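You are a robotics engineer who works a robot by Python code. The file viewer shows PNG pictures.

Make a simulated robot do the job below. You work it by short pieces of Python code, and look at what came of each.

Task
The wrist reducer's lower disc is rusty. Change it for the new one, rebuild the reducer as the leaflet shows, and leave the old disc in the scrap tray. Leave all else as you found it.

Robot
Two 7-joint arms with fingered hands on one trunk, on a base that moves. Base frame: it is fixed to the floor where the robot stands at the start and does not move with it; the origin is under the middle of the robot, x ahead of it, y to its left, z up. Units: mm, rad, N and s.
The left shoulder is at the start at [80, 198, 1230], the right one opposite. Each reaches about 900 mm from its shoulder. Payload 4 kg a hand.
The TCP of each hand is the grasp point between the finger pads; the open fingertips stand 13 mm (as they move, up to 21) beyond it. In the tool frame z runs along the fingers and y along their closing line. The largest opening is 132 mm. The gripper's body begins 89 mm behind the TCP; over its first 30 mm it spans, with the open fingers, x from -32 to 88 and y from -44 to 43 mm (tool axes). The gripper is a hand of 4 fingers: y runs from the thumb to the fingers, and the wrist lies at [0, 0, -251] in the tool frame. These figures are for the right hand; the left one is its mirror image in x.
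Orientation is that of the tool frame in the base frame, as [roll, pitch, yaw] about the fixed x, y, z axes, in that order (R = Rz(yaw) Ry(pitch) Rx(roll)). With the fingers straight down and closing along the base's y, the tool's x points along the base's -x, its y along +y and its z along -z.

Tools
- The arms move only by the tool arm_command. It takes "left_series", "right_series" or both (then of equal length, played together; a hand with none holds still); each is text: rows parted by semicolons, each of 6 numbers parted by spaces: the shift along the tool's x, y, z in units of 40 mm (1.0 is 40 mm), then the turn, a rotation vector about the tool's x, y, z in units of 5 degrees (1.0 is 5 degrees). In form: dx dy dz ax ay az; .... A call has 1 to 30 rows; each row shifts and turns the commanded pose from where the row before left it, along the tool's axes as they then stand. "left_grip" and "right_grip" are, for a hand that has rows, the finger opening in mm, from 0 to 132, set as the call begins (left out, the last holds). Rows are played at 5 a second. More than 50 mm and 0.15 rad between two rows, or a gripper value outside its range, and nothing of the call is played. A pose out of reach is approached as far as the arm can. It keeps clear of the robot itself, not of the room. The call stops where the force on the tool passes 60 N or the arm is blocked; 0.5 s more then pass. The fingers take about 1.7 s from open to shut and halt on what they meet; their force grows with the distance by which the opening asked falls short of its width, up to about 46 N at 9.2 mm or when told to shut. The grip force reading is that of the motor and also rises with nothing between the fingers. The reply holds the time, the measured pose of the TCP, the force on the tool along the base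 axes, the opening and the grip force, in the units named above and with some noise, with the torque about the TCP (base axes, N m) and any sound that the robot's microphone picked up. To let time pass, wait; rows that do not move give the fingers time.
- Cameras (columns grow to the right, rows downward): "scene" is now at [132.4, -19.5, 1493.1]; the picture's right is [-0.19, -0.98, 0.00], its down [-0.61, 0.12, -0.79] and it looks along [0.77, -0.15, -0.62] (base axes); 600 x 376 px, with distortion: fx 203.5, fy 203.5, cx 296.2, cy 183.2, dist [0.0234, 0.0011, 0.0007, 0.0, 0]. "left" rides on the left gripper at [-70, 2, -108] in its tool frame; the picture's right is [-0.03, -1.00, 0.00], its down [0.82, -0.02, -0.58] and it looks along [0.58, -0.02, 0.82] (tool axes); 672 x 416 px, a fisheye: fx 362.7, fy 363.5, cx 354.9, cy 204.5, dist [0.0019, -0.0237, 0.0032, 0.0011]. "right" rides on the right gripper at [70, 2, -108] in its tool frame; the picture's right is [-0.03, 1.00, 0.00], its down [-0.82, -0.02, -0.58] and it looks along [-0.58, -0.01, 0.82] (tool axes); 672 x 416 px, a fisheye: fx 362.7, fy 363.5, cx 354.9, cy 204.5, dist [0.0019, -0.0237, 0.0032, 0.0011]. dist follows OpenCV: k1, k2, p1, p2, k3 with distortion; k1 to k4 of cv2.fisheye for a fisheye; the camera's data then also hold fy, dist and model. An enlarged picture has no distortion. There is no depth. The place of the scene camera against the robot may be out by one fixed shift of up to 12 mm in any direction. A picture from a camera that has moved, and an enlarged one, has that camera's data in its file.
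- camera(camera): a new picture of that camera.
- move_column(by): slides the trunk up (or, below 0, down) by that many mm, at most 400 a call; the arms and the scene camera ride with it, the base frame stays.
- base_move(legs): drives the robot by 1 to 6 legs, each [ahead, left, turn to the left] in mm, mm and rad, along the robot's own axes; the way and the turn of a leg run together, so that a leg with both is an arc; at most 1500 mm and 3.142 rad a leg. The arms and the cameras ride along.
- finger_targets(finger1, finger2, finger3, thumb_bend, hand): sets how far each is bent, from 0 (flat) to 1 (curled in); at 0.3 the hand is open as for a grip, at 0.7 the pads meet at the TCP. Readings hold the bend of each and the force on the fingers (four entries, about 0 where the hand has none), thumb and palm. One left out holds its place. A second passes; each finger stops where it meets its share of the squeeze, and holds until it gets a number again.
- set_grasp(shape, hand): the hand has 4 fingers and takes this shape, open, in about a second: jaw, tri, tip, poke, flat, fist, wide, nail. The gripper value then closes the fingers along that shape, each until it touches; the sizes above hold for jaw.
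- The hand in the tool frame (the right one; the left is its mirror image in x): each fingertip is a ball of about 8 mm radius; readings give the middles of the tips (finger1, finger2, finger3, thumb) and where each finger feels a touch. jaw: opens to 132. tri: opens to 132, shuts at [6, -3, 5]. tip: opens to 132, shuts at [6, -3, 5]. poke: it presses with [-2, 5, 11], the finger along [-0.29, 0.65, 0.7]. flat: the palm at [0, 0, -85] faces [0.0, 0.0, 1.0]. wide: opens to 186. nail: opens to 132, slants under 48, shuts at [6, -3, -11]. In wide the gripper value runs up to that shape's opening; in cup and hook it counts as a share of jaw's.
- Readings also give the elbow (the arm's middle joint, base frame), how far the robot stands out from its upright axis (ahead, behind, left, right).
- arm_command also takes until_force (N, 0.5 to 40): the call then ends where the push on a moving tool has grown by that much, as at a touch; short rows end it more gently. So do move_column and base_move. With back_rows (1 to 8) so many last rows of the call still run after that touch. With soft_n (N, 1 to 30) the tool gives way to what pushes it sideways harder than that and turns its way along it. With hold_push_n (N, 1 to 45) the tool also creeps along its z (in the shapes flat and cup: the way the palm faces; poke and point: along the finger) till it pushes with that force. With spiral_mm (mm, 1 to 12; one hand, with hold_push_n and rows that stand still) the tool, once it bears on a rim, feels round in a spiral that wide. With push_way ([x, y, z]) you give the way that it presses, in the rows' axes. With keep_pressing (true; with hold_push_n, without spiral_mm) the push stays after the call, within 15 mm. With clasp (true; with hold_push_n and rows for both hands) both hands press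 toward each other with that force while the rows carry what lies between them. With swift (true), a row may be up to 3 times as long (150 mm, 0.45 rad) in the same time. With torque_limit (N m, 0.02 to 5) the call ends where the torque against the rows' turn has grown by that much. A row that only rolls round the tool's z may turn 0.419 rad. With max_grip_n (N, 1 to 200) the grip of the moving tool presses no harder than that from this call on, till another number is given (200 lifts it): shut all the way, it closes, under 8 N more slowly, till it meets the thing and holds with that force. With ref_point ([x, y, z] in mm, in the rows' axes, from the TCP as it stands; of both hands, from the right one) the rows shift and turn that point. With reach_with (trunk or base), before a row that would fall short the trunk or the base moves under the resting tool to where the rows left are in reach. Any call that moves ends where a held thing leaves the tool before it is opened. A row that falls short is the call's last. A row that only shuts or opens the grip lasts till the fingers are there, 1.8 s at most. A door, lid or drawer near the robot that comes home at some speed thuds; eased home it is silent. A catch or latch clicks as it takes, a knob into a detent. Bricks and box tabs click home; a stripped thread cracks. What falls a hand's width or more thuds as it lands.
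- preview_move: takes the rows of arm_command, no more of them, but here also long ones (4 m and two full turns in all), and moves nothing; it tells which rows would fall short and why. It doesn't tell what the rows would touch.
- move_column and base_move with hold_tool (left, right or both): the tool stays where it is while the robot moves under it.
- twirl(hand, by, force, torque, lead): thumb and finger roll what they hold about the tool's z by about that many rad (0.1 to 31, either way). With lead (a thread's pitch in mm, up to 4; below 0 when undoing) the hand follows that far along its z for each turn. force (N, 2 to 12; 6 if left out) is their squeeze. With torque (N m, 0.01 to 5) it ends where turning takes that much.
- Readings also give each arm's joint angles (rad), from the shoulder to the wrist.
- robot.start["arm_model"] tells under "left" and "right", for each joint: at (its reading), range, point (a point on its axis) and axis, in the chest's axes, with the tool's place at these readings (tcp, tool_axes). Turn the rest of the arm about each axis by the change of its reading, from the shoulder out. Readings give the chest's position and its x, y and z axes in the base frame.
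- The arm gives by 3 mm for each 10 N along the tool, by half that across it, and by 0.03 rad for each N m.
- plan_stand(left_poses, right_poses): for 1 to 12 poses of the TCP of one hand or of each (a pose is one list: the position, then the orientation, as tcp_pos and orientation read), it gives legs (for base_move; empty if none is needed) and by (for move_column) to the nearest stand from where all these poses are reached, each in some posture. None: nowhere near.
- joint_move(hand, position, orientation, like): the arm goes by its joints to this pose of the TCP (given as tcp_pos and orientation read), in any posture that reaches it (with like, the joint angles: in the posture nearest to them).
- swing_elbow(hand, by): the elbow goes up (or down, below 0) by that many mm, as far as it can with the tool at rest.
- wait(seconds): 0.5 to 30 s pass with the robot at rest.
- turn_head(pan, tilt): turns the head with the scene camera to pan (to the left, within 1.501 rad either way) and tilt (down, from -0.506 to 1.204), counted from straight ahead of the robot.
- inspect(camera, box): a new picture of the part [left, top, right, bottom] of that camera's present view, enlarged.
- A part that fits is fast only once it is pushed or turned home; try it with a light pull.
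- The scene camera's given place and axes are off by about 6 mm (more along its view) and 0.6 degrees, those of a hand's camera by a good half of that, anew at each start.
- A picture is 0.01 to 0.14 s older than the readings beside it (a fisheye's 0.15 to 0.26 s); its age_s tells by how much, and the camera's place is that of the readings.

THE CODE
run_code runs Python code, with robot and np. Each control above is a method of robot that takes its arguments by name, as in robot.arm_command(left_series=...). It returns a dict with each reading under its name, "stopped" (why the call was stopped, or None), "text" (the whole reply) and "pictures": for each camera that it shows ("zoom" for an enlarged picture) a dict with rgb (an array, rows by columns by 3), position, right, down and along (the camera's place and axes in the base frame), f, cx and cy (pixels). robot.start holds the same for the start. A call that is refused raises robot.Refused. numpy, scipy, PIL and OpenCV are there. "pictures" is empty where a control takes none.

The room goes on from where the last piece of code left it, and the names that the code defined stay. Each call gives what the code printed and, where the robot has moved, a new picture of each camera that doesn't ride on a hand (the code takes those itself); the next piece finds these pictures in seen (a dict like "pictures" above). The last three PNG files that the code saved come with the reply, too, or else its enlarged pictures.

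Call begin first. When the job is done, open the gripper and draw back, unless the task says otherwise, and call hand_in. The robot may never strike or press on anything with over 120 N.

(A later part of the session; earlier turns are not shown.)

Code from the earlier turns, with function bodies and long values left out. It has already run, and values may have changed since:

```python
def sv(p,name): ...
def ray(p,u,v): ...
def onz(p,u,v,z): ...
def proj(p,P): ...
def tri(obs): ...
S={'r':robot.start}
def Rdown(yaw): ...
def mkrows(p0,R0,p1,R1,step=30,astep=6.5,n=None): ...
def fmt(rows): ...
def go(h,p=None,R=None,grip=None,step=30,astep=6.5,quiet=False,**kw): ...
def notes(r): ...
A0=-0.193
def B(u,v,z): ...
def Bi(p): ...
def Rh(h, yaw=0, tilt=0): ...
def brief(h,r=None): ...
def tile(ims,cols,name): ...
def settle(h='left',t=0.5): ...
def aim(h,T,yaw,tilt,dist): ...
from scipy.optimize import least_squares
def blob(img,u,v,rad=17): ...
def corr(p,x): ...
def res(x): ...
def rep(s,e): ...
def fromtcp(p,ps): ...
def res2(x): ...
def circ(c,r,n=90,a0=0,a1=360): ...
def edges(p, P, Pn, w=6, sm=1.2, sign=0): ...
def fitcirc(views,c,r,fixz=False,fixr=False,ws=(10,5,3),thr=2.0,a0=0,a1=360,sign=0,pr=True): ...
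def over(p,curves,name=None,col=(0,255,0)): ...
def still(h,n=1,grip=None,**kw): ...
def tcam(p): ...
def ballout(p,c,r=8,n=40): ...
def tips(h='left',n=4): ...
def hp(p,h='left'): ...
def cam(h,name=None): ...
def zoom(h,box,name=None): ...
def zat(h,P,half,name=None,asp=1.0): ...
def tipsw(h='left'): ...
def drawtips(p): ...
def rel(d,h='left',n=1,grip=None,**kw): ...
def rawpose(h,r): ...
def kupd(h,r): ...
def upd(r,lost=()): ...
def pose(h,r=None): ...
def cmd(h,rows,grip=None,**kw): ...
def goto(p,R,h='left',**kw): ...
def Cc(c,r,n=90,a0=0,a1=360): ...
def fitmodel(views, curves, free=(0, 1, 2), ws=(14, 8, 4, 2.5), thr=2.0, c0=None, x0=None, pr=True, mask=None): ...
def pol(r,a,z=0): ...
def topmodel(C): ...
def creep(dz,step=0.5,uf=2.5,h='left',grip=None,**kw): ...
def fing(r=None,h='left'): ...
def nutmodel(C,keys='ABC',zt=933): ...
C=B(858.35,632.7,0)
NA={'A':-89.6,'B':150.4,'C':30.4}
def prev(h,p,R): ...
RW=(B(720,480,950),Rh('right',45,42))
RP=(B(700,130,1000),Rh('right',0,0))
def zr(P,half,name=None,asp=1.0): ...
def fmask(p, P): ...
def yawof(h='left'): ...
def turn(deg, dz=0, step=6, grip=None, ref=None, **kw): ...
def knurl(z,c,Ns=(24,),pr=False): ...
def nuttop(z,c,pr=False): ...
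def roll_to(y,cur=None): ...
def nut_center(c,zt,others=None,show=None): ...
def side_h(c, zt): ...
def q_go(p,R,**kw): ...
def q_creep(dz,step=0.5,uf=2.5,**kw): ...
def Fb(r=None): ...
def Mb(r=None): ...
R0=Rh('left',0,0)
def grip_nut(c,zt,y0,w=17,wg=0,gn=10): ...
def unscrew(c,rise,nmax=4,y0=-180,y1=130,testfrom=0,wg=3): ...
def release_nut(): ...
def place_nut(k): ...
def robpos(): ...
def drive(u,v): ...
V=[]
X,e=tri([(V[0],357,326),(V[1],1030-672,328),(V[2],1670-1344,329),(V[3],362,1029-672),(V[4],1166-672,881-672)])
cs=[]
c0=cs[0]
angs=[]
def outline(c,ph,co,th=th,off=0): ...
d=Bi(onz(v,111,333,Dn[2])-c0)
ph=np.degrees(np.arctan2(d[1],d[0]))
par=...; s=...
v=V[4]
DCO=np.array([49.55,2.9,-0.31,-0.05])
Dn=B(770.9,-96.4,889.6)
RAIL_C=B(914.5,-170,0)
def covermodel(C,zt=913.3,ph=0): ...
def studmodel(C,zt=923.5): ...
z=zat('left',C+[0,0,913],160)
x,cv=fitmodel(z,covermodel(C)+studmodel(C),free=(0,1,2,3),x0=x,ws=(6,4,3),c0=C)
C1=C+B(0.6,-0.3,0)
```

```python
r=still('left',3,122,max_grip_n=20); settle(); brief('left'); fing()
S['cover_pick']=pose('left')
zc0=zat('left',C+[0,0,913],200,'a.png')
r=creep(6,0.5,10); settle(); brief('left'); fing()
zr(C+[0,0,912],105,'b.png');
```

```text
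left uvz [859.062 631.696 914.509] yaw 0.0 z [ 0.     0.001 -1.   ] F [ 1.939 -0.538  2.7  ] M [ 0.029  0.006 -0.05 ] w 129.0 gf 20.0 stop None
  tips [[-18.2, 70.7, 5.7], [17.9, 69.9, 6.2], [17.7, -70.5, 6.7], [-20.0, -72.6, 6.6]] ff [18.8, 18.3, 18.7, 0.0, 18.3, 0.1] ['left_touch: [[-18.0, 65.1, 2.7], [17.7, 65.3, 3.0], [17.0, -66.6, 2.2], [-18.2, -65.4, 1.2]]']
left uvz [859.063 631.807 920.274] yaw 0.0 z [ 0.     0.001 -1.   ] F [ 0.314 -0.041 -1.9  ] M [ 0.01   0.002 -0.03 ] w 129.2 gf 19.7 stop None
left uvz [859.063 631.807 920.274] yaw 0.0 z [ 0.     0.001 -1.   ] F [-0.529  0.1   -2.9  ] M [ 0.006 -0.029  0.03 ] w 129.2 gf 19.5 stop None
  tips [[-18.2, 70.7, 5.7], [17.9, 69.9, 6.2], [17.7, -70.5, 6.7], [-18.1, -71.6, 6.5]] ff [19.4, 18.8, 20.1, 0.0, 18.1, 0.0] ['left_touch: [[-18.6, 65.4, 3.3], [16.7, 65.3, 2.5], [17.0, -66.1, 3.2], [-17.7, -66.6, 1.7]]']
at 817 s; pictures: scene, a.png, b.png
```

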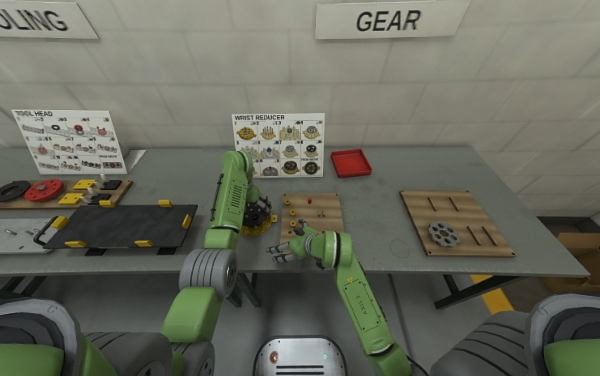

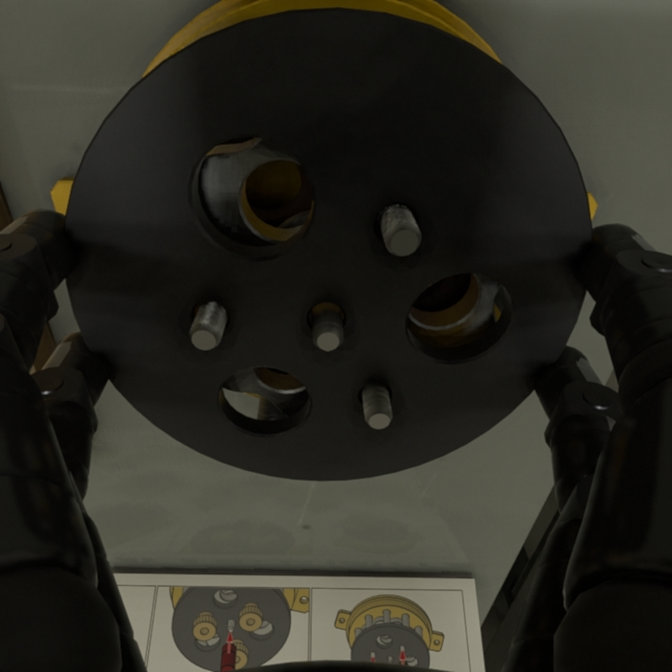

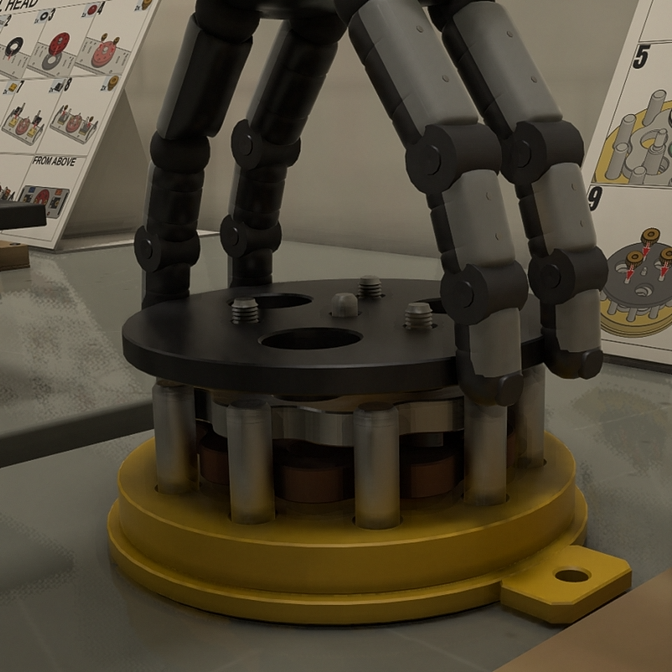

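```python
r=creep(18,1,8); settle(); brief('left')
z=zat('left',pose('left')[0],200)
tp,tR=pose('left'); Cc0=np.r_[tp[:2],0]
x,cv=fitmodel(z,covermodel(Cc0,tp[2]-1)[:1],ws=(25,12,6,3),c0=Cc0); x,cv=fitmodel(z,covermodel(Cc0,tp[2]-1),free=(0,1,2,3),x0=x,ws=(6,4,3),c0=Cc0); S['cover_inhand']=x
over(z,[c[::2] for c in cv],'a.png'); zr(C+[0,0,912],105,'b.png')
goto(B(820,633,990),R0,step=15); goto(*RP,h='right')
drive(315,-270); fing()
goto(RAIL_C+[0,0,985],R0,step=20); goto(RAIL_C+[0,0,925],R0,step=15)
pl=cam('left','c.png')
```

```text
left uvz [859.161 631.902 938.09 ] yaw 0.0 z [ 0.001  0.001 -1.   ] F [ 0.333 -0.139 -2.4  ] M [0.018 0.014 0.   ] w 129.3 gf 20.2 stop None
left uvz [859.253 632.005 938.028] yaw 0.0 z [ 0.001  0.001 -1.   ] F [-0.352  0.237 -2.8  ] M [0.01  0.002 0.   ] w 129.3 gf 20.1 stop None
fit [-0.8   0.27 -1.87  0.    0.    0.  ] n 168 of 180 med 0.23
fit [-0.8   0.3  -1.9  -1.47  0.    0.  ] n 257 of 330 med 0.30
left uvz [820.575 632.801 990.313] yaw 0.0 z [ 0.001  0.    -1.   ] F [-0.201 -1.058 -2.4  ] M [ 0.014 -0.018  0.   ] w 129.3 gf 19.7 stop None
right uvz [701.372 130.246 999.677] yaw 0.2 z [ 0.007  0.001 -1.   ] F [-0.623  1.101 -0.1  ] M [0.01  0.002 0.02 ] w 131.8 gf 0.1 stop None
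robot [ 309.275 -281.71    -0.01 ] None
left uvz [ 840.939 -103.603  990.9  ] yaw -0.7 z [ 0.001 -0.001 -1.   ] F [-0.12  -0.431 -3.1  ] M [-0.018 -0.014 -0.01 ] w 129.6 gf 20.1 stop None
  tips [[-18.2, 70.7, 5.7], [17.9, 69.9, 6.2], [17.7, -70.5, 6.7], [-18.1, -71.6, 6.5]] ff [19.6, 18.5, 21.5, 0.1, 17.0, 0.0] ['left_touch: [[-18.2, 65.1, 3.1], [17.0, 65.4, 3.1], [16.4, -66.3, 2.8], [-17.0, -66.5, 1.6]]']
left uvz [ 915.095 -170.081  984.102] yaw -0.1 z [ 0.001  0.    -1.   ] F [ 0.574  1.233 -2.5  ] M [ 0.006  0.022 -0.01 ] w 129.6 gf 19.9 stop None
left uvz [ 914.401 -170.204  925.23 ] yaw 0.1 z [ 0.001  0.001 -1.   ] F [-0.824  0.043 -2.7  ] M [-0.014  0.018  0.02 ] w 129.6 gf 19.9 stop None
at 837 s; pictures: scene, a.png, b.png, c.png
```

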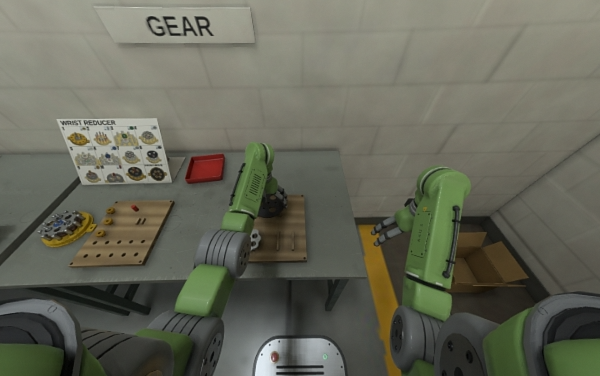

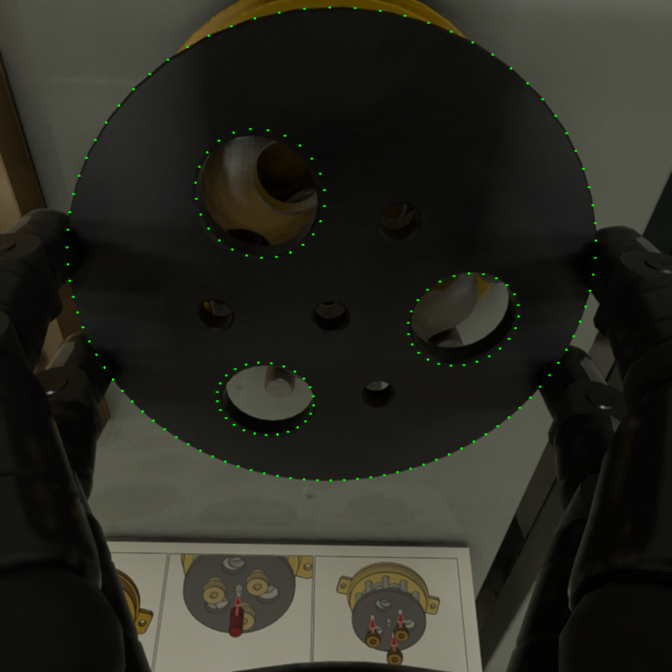

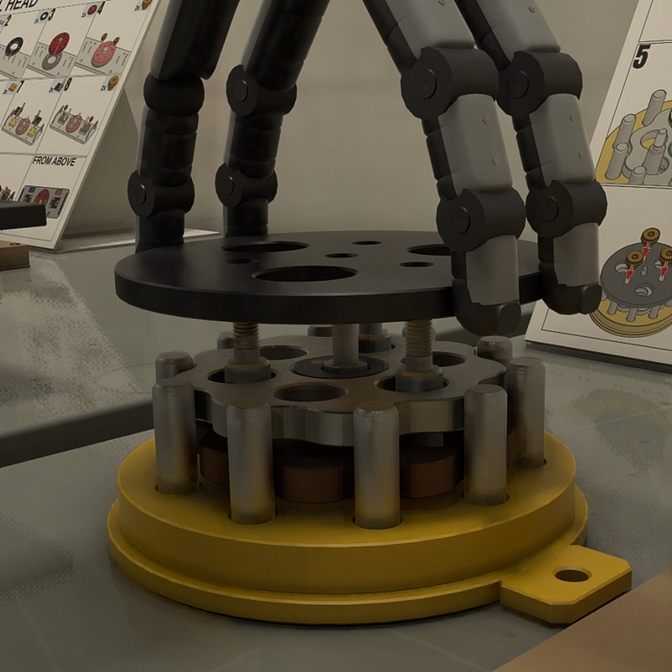

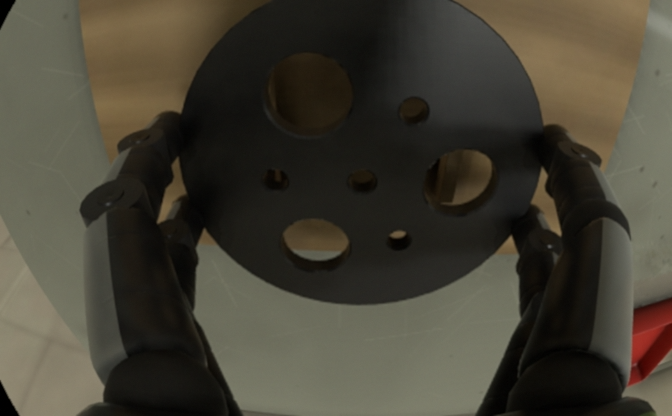

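```python
r=creep(-27,2,3)
if not r['stopped']: r=creep(-12,0.5,3.5)
fing(); S['cover_place']=pose('left')
still('left',4,148); settle(); fing(); brief('left')
r=creep(30,3,4); goto(RAIL_C+B(-10,0,975),R0)
z=zat('left',RAIL_C+[0,0,888],170)
x,cv=fitmodel(z,covermodel(RAIL_C,888)[:1],ws=(25,12,6,3),c0=RAIL_C); x,cv=fitmodel(z,covermodel(RAIL_C,888),free=(0,1,2,3),x0=x,ws=(6,4,3),c0=RAIL_C)
over(z,[c[::2] for c in cv],'a.png'); S['cover_at']=x
r=upd(robot.set_grasp(shape='jaw',hand='left'))
goto(B(800,-90,1000),R0)
drive(297,445)
```

```text
left uvz [ 914.121 -170.366  898.278] yaw 0.1 z [ 0.002  0.001 -1.   ] F [-0.625  0.591 -3.   ] M [ 0.008  0.012 -0.04 ] w 128.1 gf 20.2 stop None
left uvz [ 913.087 -170.126  891.581] yaw 0.2 z [ 0.004  0.002 -1.   ] F [ 0.175 -0.373 -2.7  ] M [ 0.047 -0.032 -0.01 ] w 128.8 gf 20.0 stop stopped in row 19 (left hand): the force on the tool changed by as much as was asked; the commanded pose now lies on the row's line, as far along as the tool got
    ["stopped in row 19 (left hand): the force on the tool changed by as much as was asked; the commanded pose now lies on the row's line, as far along as the tool got"]
  tips [[-18.2, 70.7, 5.7], [17.9, 69.9, 6.2], [17.7, -70.5, 6.7], [-18.2, -72.0, 5.9]] ff [19.5, 18.3, 20.8, 0.0, 17.3, 0.0] ['left_touch: [[-18.1, 65.8, 2.2], [17.3, 65.5, 2.3], [16.9, -66.6, 3.2], [-17.8, -65.8, 2.8]]']
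  tips [[-17.3, 82.3, 0.8], [17.2, 83.1, 0.7], [18.6, -82.5, 0.4], [-18.5, -82.3, 1.2]] ff [0.0, 0.0, 0.0, 0.0, 0.1, 0.1] []
left uvz [ 913.075 -170.331  891.541] yaw 0.2 z [ 0.004  0.002 -1.   ] F [-0.074  0.902  0.3  ] M [-0.031  0.004  0.03 ] w 147.6 gf 0.1 stop None
left uvz [ 913.513 -170.58   921.927] yaw 0.2 z [ 0.005  0.002 -1.   ] F [ 0.86  -0.749 -0.4  ] M [-0.008 -0.012 -0.02 ] w 147.6 gf 0.0 stop None
left uvz [ 904.235 -169.959  975.531] yaw -0.1 z [-0.002 -0.001 -1.   ] F [-0.194  0.472 -0.2  ] M [ 0.002 -0.01  -0.01 ] w 147.6 gf 0.1 stop None
fit [-2.79  0.05  1.3   0.    0.    0.  ] n 180 of 180 med 0.22
fit [-2.69  0.04  1.24  0.7   0.    0.  ] n 289 of 330 med 0.46
left uvz [ 799.15   -88.428 1000.415] yaw -0.1 z [-0.002 -0.001 -1.   ] F [-1.269  1.28   0.   ] M [-0.01  -0.002  0.02 ] w 131.9 gf 0.0 stop None
robot [295.424 439.83   -0.002] None
left uvz [784.462 639.97  999.3  ] yaw 0.3 z [-0.005 -0.002 -1.   ] F [0.433 0.39  0.1  ] M [-0.024 -0.035  0.02 ] w 131.9 gf 0.1 stop None
at 859 s; pictures: scene, a.png
```

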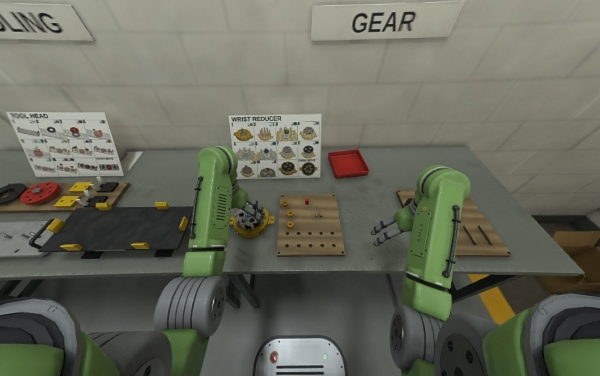

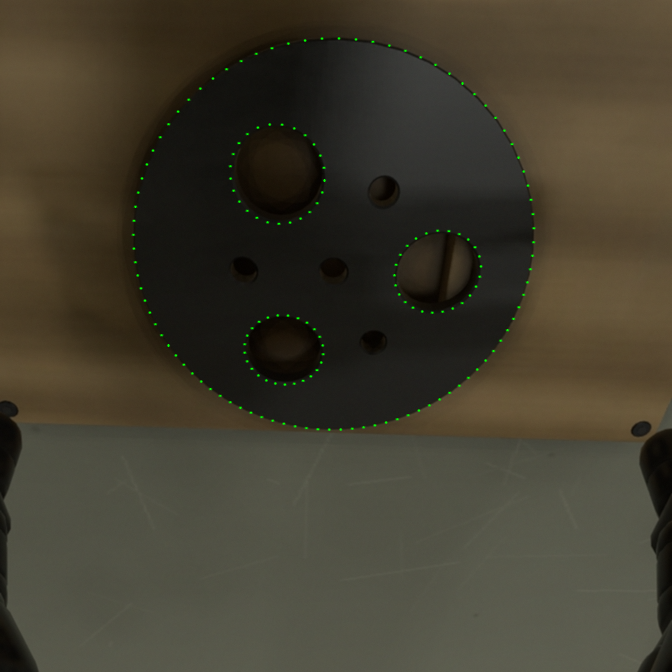

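```python
V=[]; T=C+[0,0,900]
for yaw,tilt,dist in [(0,-22,205),(0,0,200),(-70,0,200),(70,0,200)]:
    p,R=aim('left',T,yaw,tilt,dist); p[2]=max(p[2],955); goto(p,R)
    V.append(zat('left',T,140))
S['yaw']=70
tile([v['rgb'] for v in V],2,'a.png')
```

```text
left uvz [835.505 630.39  973.365] yaw -0.1 z [-0.372 -0.001 -0.928] F [ 0.096 -0.491 -0.6  ] M [-0.029 -0.006 -0.01 ] w 131.9 gf 0.1 stop None
left uvz [812.678 631.633 955.583] yaw -0.0 z [ 0.001  0.001 -1.   ] F [0.57  0.213 0.   ] M [-0.028 -0.016  0.   ] w 131.9 gf 0.0 stop None
left uvz [841.966 675.085 956.254] yaw -70.0 z [-0.002  0.    -1.   ] F [-0.252  0.766  0.3  ] M [ 0.018  0.014 -0.01 ] w 131.9 gf 0.2 stop None
left uvz [843.843 590.419 956.323] yaw 70.3 z [-0.001  0.003 -1.   ] F [ 0.649  0.331 -0.6  ] M [ 0.023 -0.016 -0.01 ] w 131.9 gf 0.0 stop None
at 871 s; pictures: scene, a.png
```

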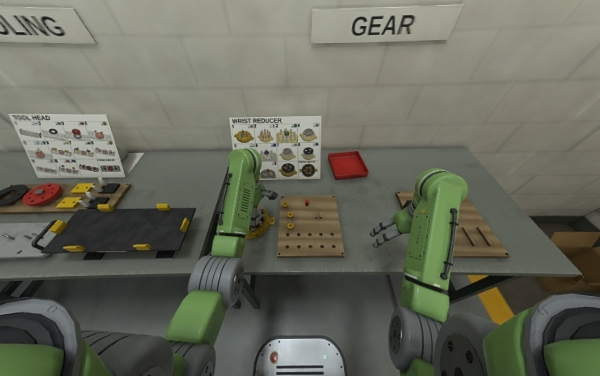

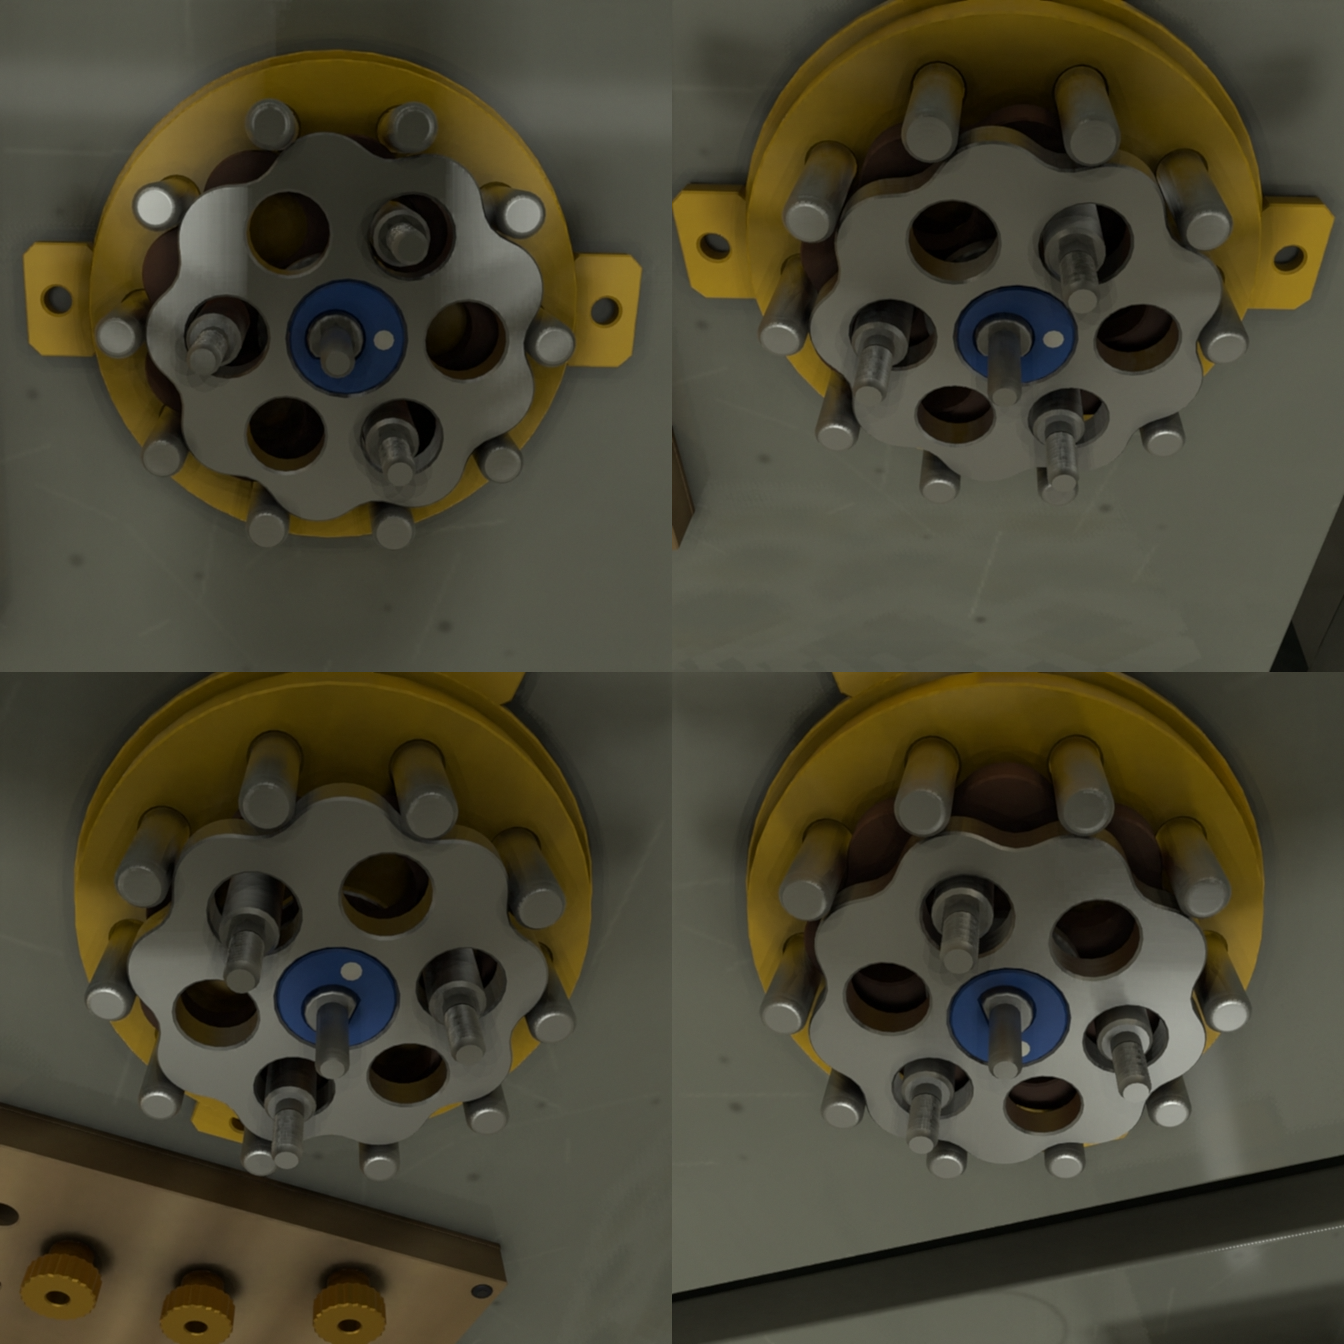

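```python
def P4(o):
    off=[(0,0),(672,0),(0,672),(672,672)]
    X,e=tri([(V[i],u-off[i][0],v-off[i][1]) for i,u,v in o]); return X,e
for n,o in dict(pin90=[(0,552,343),(1,1226,344),(2,266,801),(3,946,1165)],pin270=[(0,119,336),(1,782,335),(2,259,1158),(3,922,811)],dot=[(0,384,341),(1,1053,339),(2,352,971)],shaft=[(0,338,362),(1,1006,393),(2,332,1066),(3,1005,1065)],
   studB=[(0,407,242),(1,1083,301),(2,241,977),(3,1134,1086)],hole=[(0,289,232),(1,955,241),(2,215,1009),(3,1095,938)]).items():
    X,e=P4(o); print(n,Bi(X-C),e)
def pinmodel(C,zt=906,R=55.8,r=5.3,ph=90.4):
    return [Cc(C+pol(R,ph+36*k,zt),r,24) for k in range(10)]
def discmodel(c,ph,holes=True,rh=11.0,n=270):
    # c: centre of the top face, ph: direction of a lobe tip that has a hole in line
    t=np.arange(n)*360./n
    M=[(outline(c,ph,DCO,t),outline(c,ph,DCO,t,.5))]
    if holes:
        M.append(Cc(c,15.3,60))
        for k in range(6): M.append(Cc(c+pol(31,ph+60*k),rh,40))
    return M
ims=[]
for v in V:
    xp,cp=fitmodel(v,pinmodel(C)+studmodel(C),free=(0,1,2,3),c0=C,ws=(10,6,4))
    c=C+pol(3,90.4,902.5); xd,cd=fitmodel(v,discmodel(c,-89.6),free=(0,1,2,3),c0=c,ws=(10,6,4)); print('   rel',(xd-xp)[:4])
    ims.append(over(v,[k[::2] for k in cp+cd]))
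tile(ims,2,'a.png')
```

```text
pin90 [ -4.399  46.463 913.359] [6.18, 6.13, 29.89, 34.54]
pin270 [  0.422 -55.428 902.065] [0.97, 0.25, 0.95, 0.47]
dot [  0.306  12.617 901.072] [0.84, 0.57, 0.4]
shaft [  0.258   0.024 922.71 ] [0.91, 0.09, 0.62, 0.45]
studB [-26.748  14.987 923.227] [0.55, 0.94, 0.44, 0.57]
hole [-26.557 -12.329 899.062] [0.57, 0.64, 0.93, 0.37]
fit [ 1.64  0.6  -4.55  0.03  0.    0.  ] n 264 of 336 med 1.35
fit [ 0.97  0.55 -3.13 -0.15  0.    0.  ] n 552 of 570 med 0.96
   rel [-0.674 -0.053  1.416 -0.18 ]
fit [ 1.73 -0.25 -4.68  0.21  0.    0.  ] n 261 of 336 med 1.63
fit [ 1.53 -0.46 -3.71 -0.18  0.    0.  ] n 551 of 570 med 1.06
   rel [-0.201 -0.21   0.972 -0.389]
fit [ 0.2   0.06 -2.43 -0.04  0.    0.  ] n 262 of 336 med 1.31
fit [ 0.02 -0.53 -2.43 -0.    0.    0.  ] n 546 of 570 med 1.10
   rel [-0.176 -0.592 -0.005  0.043]
fit [ 0.94 -0.04 -3.27 -0.08  0.    0.  ] n 238 of 336 med 1.17
fit [ 0.53  0.52 -3.04 -0.05  0.    0.  ] n 554 of 570 med 1.00
   rel [-0.412  0.563  0.237  0.037]
at 871 s; pictures: a.png
```

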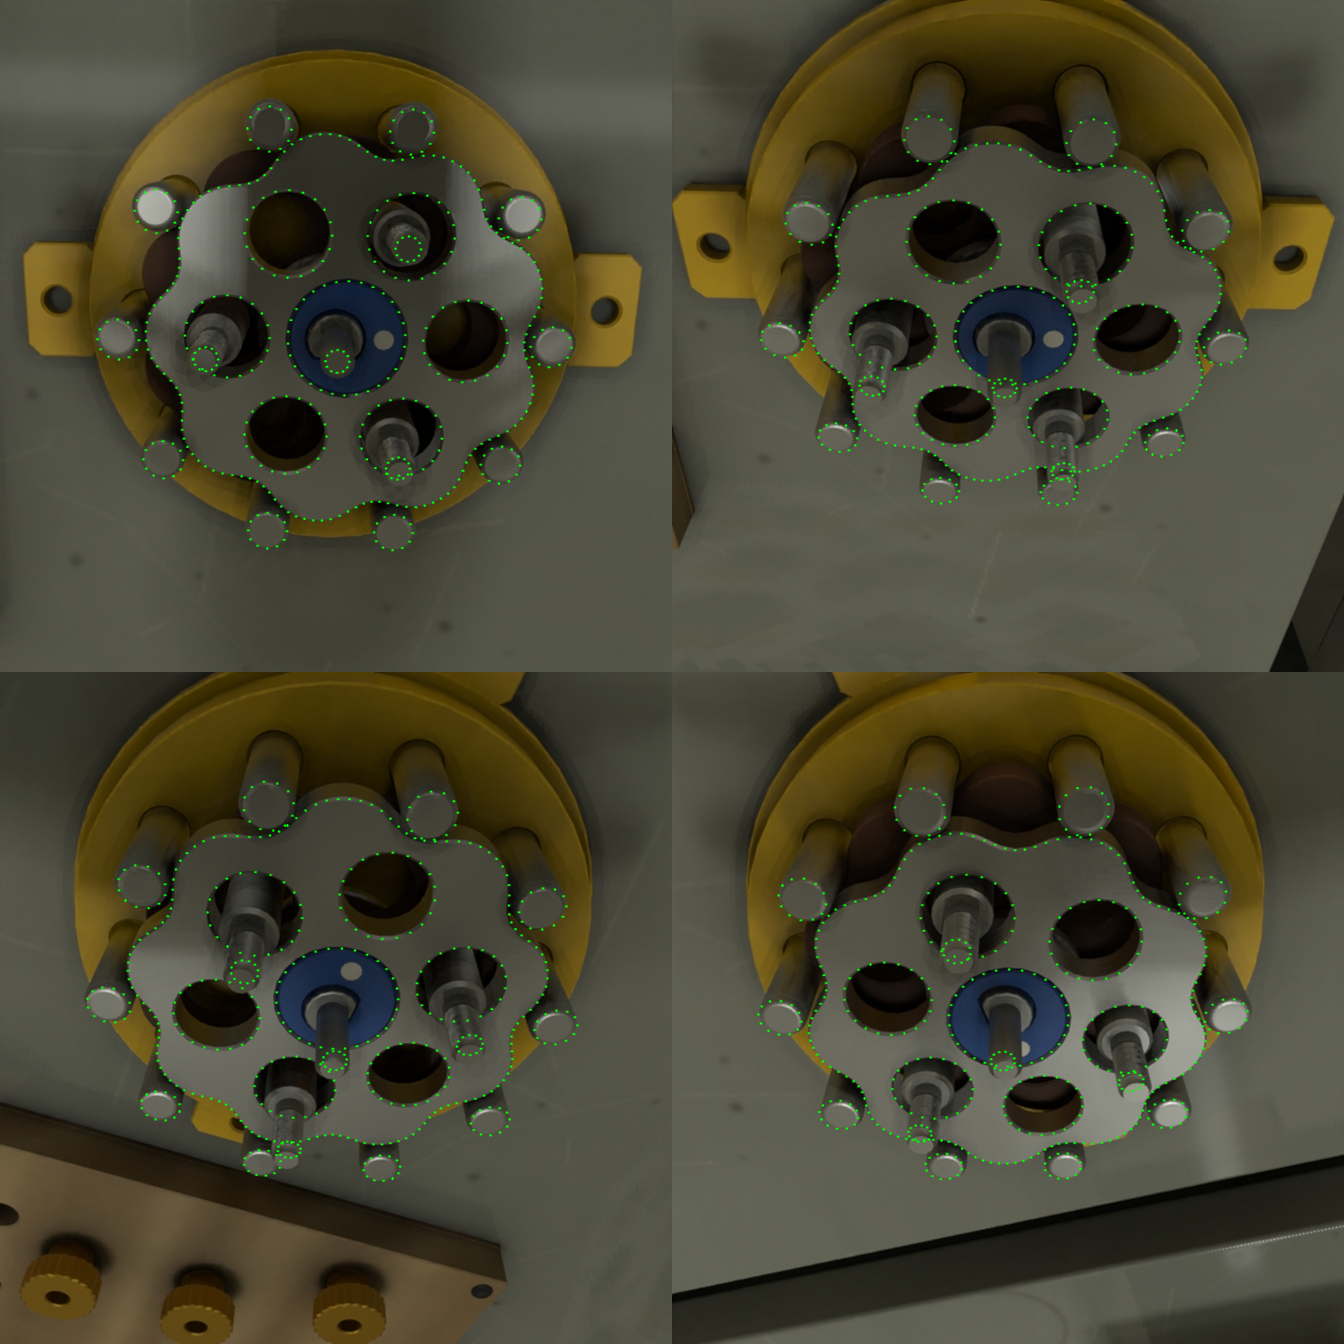

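```python
C=B(858.6,632.7,0)
def basemodel(C): return pinmodel(C,902.3,55.5,5.3)+studmodel(C,923.2)
goto(B(770,620,975),Rh('left',0,10),grip=125); S['yaw']=0
goto(B(755,625,925),Rh('left',0,45))
zS=zat('left',C+[0,0,893],115)
xp,cp=fitmodel(zS,basemodel(C),free=(0,1,2),c0=C,ws=(10,6,4))
Cs=C+B(*xp[:3])
CV=cp+[outline(Cs+pol(3,90.4,899.6),-89.6,DCO,np.arange(100,260,2.)),outline(Cs+pol(3,90.4,891.6),-89.6,DCO,np.arange(100,260,2.)),outline(Cs+pol(3,-89.6,888.6),90.4,DCO,np.arange(100,260,2.)),outline(Cs+pol(3,-89.6,880.6),90.4,DCO,np.arange(100,260,2.)),circ(Cs+[0,0,874],69,60,100,260)]
z2=zat('left',C+B(-50,0,888),56)
tile([over(zS,CV),zS['rgb'],over(z2,CV),z2['rgb']],2,'a.png')
```

```text
left uvz [770.348 620.068 975.557] yaw -0.1 z [ 0.178 -0.002 -0.984] F [-0.687 -0.134  0.2  ] M [ 0.033 -0.014  0.04 ] w 124.6 gf 0.0 stop None
left uvz [754.481 625.196 924.919] yaw -0.1 z [ 0.706  0.001 -0.708] F [ 0.646 -0.179  0.5  ] M [-0.016  0.028 -0.03 ] w 124.6 gf 0.1 stop None
fit [11.64  2.86 -1.59  0.    0.    0.  ] n 237 of 336 med 1.81
at 877 s; pictures: scene, a.png
```

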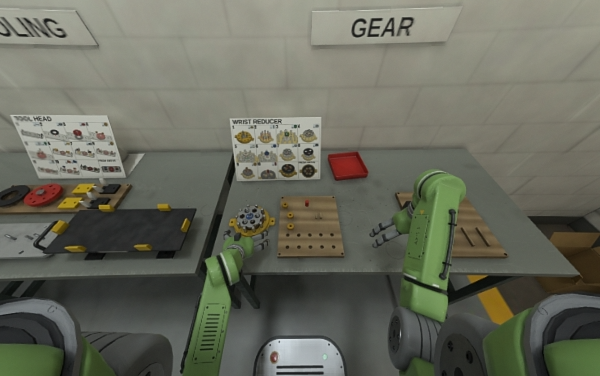

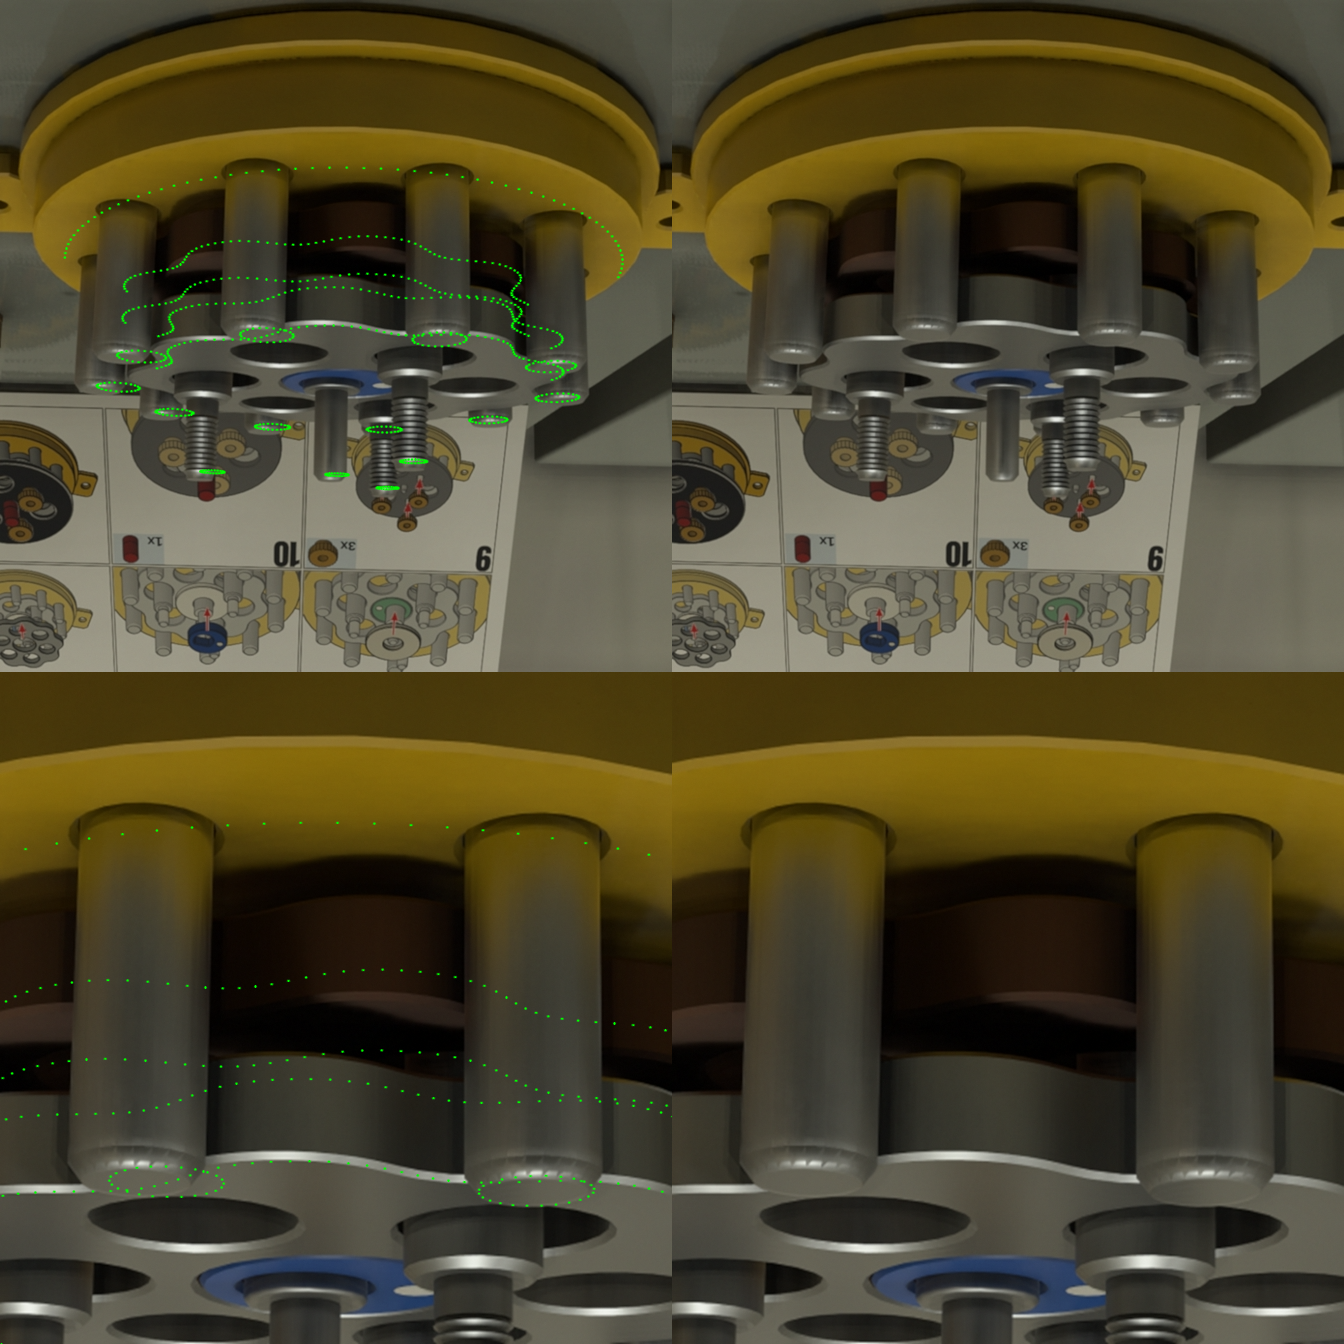

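```python
def zat_u(p,uv,uplane):
    o,d=ray(p,*uv); o=Bi(o); d=Bi(d); return o+d*(uplane-o[0])/d[0]
pu=858.6+55.5*np.cos(np.radians(198.4))
for n,uv,up in [('pinbase',(146,160),pu),('pintop',(138,508),pu),('up top',(305,491),858.6-51.4),('up bot',(305,380),858.6-51.4),('low top',(370,323),858.6-51.4),('low bot',(370,225),858.6-51.4),('post shoulder',(470,598),858.6-27),('cam top',(300,615),858.6),('shaft shoulder',(305,628),858.6)]:
    print(n,zat_u(z2,uv,up))
for n,uv,up in [('shaft top',(331,477),858.6),('ring top front',(335,128),858.6-69),('flange top',(335,41),858.6-73),('flange bot',(335,10),858.6-73)]: print(n,zat_u(zS,uv,up))
```

```text
pinbase [805.937 615.571 871.694]
pintop [805.937 615.795 903.818]
up top [807.2   630.344 901.532]
up bot [807.2   630.185 891.376]
low top [807.2   635.892 885.916]
low bot [807.2   635.797 876.691]
post shoulder [831.6   648.183 905.084]
cam top [858.6   632.721 901.263]
shaft shoulder [858.6   633.306 902.74 ]
shaft top [858.6   633.569 923.775]
ring top front [789.6   629.507 870.652]
flange top [785.6   629.051 856.512]
flange bot [785.6   628.963 850.61 ]
at 877 s; pictures: none, as the robot has not moved
```

```python
t_=np.radians(np.arange(0,360,0.25)); r_=DCO[0]+sum(DCO[k]*np.cos(9*k*t_) for k in (1,2,3))
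ox,oy=r_*np.sin(t_),r_*np.cos(t_)   # lobe tip on +y
for sg in (1,-1):
    ys=np.arange(70,40,-0.05); d=[np.hypot(ox-18,oy-sg*y).min() for y in ys]; print(sg,ys[np.argmax(np.array(d)<8)])
def basemodel(C): return pinmodel(C,903.3,55.3,5.2)+studmodel(C,923.4)
goto(B(770,625,975),Rh('left',0,15),grip=104)
Rg=Rh('left',0.4,0)
goto(C+pol(5.5,90.4,975),Rg); goto(C+pol(5.5,90.4,928),Rg,step=15)
goto(*RW,h='right')
z=zat('left',C+[0,0,900],190)
c=C+pol(3,90.4,900.5); xd,cd=fitmodel(z,discmodel(c,-89.6),free=(0,1,2,3),c0=c,ws=(14,8,4),mask=fmask)
xp,cp=fitmodel(z,basemodel(C),free=(0,1,2,3),c0=C,ws=(10,6,4),mask=fmask)
over(z,[k[::2] for k in cp+cd]+drawtips(z),'a.png'); fing()
```

```text
1 51.450000000001054
-1 57.20000000000073
left uvz [769.893 625.004 974.483] yaw -0.1 z [ 0.256 -0.002 -0.967] F [-0.397 -1.097  0.1  ] M [-0.012  0.008 -0.02 ] w 103.3 gf 0.1 stop None
left uvz [858.975 638.353 974.52 ] yaw 0.4 z [-0.  0. -1.] F [ 0.45  -0.218 -1.6  ] M [-0.002  0.01  -0.02 ] w 103.3 gf 0.1 stop None
left uvz [858.776 638.103 928.344] yaw 0.4 z [ 0.001 -0.    -1.   ] F [-0.117  0.079  0.3  ] M [-0.02  -0.004 -0.03 ] w 103.3 gf 0.0 stop None
right uvz [719.655 479.15  949.359] yaw 44.9 z [ 0.474  0.475 -0.741] F [0.098 0.019 0.2  ] M [-0.008 -0.012  0.   ] w 131.8 gf 0.2 stop None
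fit [ 0.28 -0.33 -0.32  0.15  0.    0.  ] n 513 of 570 med 1.17
fit [-0.19 -0.27  1.62  0.04  0.    0.  ] n 248 of 336 med 0.86
  tips [[-17.7, 59.0, 5.0], [18.3, 59.7, 6.6], [17.5, -60.0, 4.7], [-18.7, -60.3, 5.6]] ff [0.0, 0.0, 0.0, 0.0, 0.0, 0.0] []
at 886 s; pictures: scene, a.png
```

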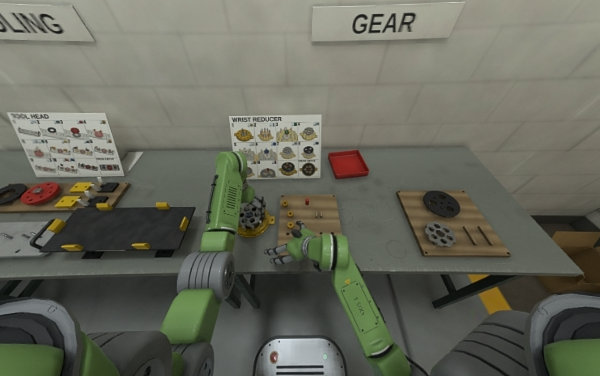

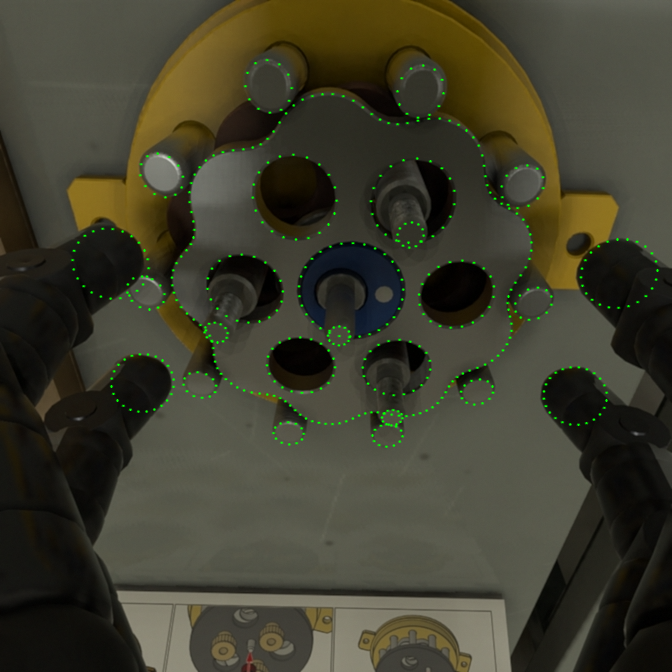

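```python
goto(C+pol(5.9,90.4,915)+B(xd[0],xd[1],0),Rg,step=10)
r=creep(-13.5,1,3); fing()
zr(C+[0,0,895],105,'a.png')
if not r['stopped']:
    r=still('left',3,80,max_grip_n=15); settle(); brief('left'); fing()
    zr(C+[0,0,895],105,'b.png')
```

```text
left uvz [859.159 638.472 914.981] yaw 0.4 z [ 0.001 -0.    -1.   ] F [-0.158 -0.235  0.5  ] M [-0.014 -0.033  0.01 ] w 103.3 gf 0.1 stop None
left uvz [859.07  638.762 901.101] yaw 0.4 z [ 0.001 -0.    -1.   ] F [ 0.866  0.781 -0.3  ] M [-0.014 -0.033  0.02 ] w 103.3 gf 0.1 stop None
  tips [[-17.7, 59.0, 5.0], [18.3, 59.7, 6.6], [17.5, -60.0, 4.7], [-18.7, -60.3, 5.6]] ff [0.1, 0.1, 0.0, 0.0, 0.0, 0.0] []
left uvz [859.044 639.031 900.924] yaw 0.4 z [ 0.001 -0.    -1.   ] F [ 0.548 -0.199  1.5  ] M [-0.029  0.045  0.01 ] w 88.3 gf 14.9 stop None
  tips [[-18.2, 52.0, 6.3], [17.6, 51.9, 6.2], [17.9, -51.1, 6.3], [-18.7, -50.9, 6.8]] ff [11.5, 11.2, 11.2, 0.1, 11.0, 0.0] ['left_touch: [[-16.6, 47.2, 6.3], [17.1, 47.2, 5.7], [16.7, -46.7, 6.2], [-17.3, -46.5, 6.2]]']
at 892 s; pictures: scene, a.png, b.png
```

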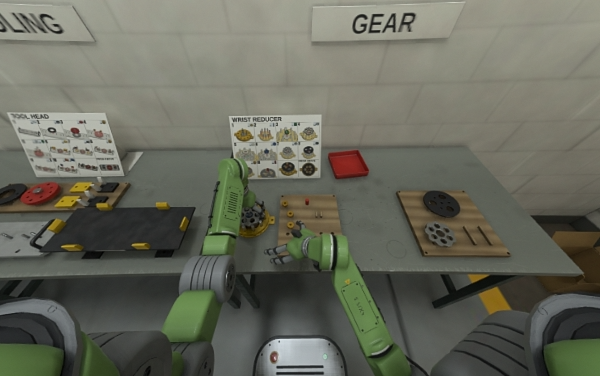

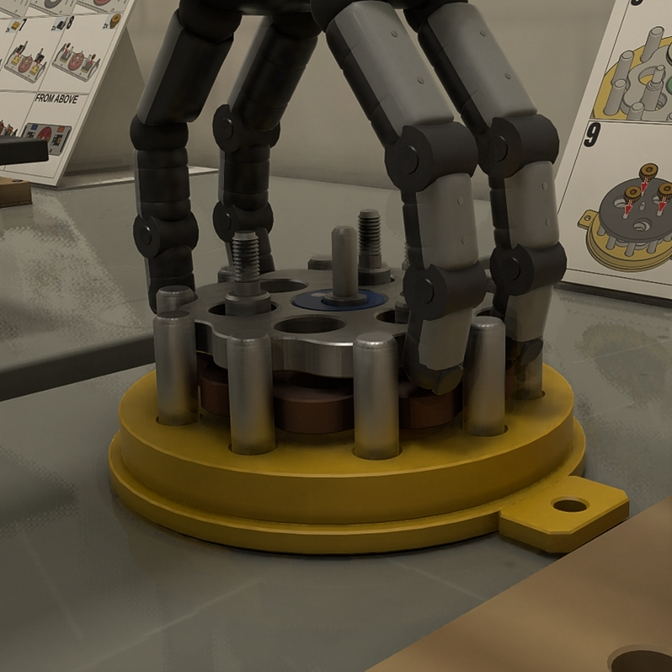

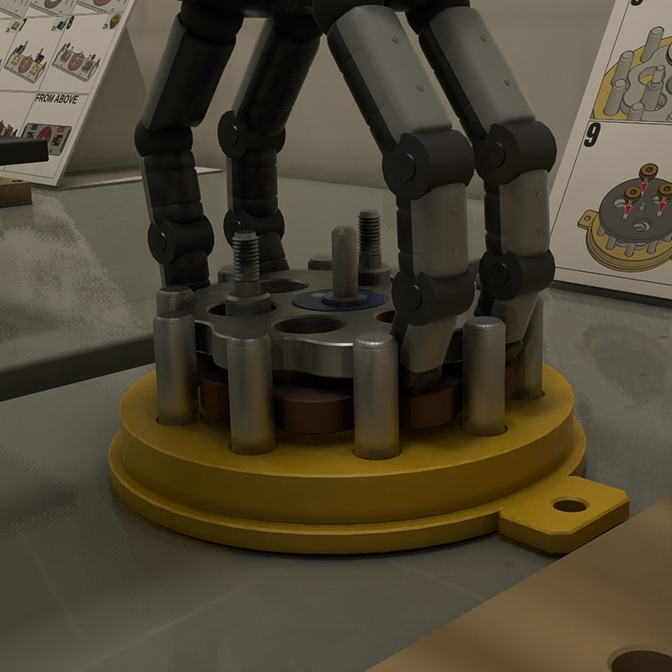

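```python
S['up_pick']=pose('left'); zu0=zat('left',C+[0,0,900],200)
ims=[]
for d in (5,7):
    r=creep(d,0.5,8); settle(); print(Fb())
    ims.append(zr(C+[0,0,900],90)['rgb'][::-1,::-1])
    if r['stopped']: break
tile(ims,2,'a.png'); z=zat('left',C+[0,0,905],200,'b.png')
```

```text
left uvz [859.035 639.376 905.614] yaw 0.4 z [ 0.001 -0.    -1.   ] F [-0.395 -0.587 -4.3  ] M [-0.012 -0.043  0.   ] w 88.3 gf 15.2 stop None
[-1.57  -0.307 -3.3  ]
left uvz [858.914 639.237 912.54 ] yaw 0.4 z [ 0.002 -0.    -1.   ] F [ 0.86  -0.749 -2.7  ] M [0.026 0.025 0.01 ] w 88.3 gf 15.1 stop None
[-0.175  0.373 -4.   ]
at 898 s; pictures: scene, a.png, b.png
```

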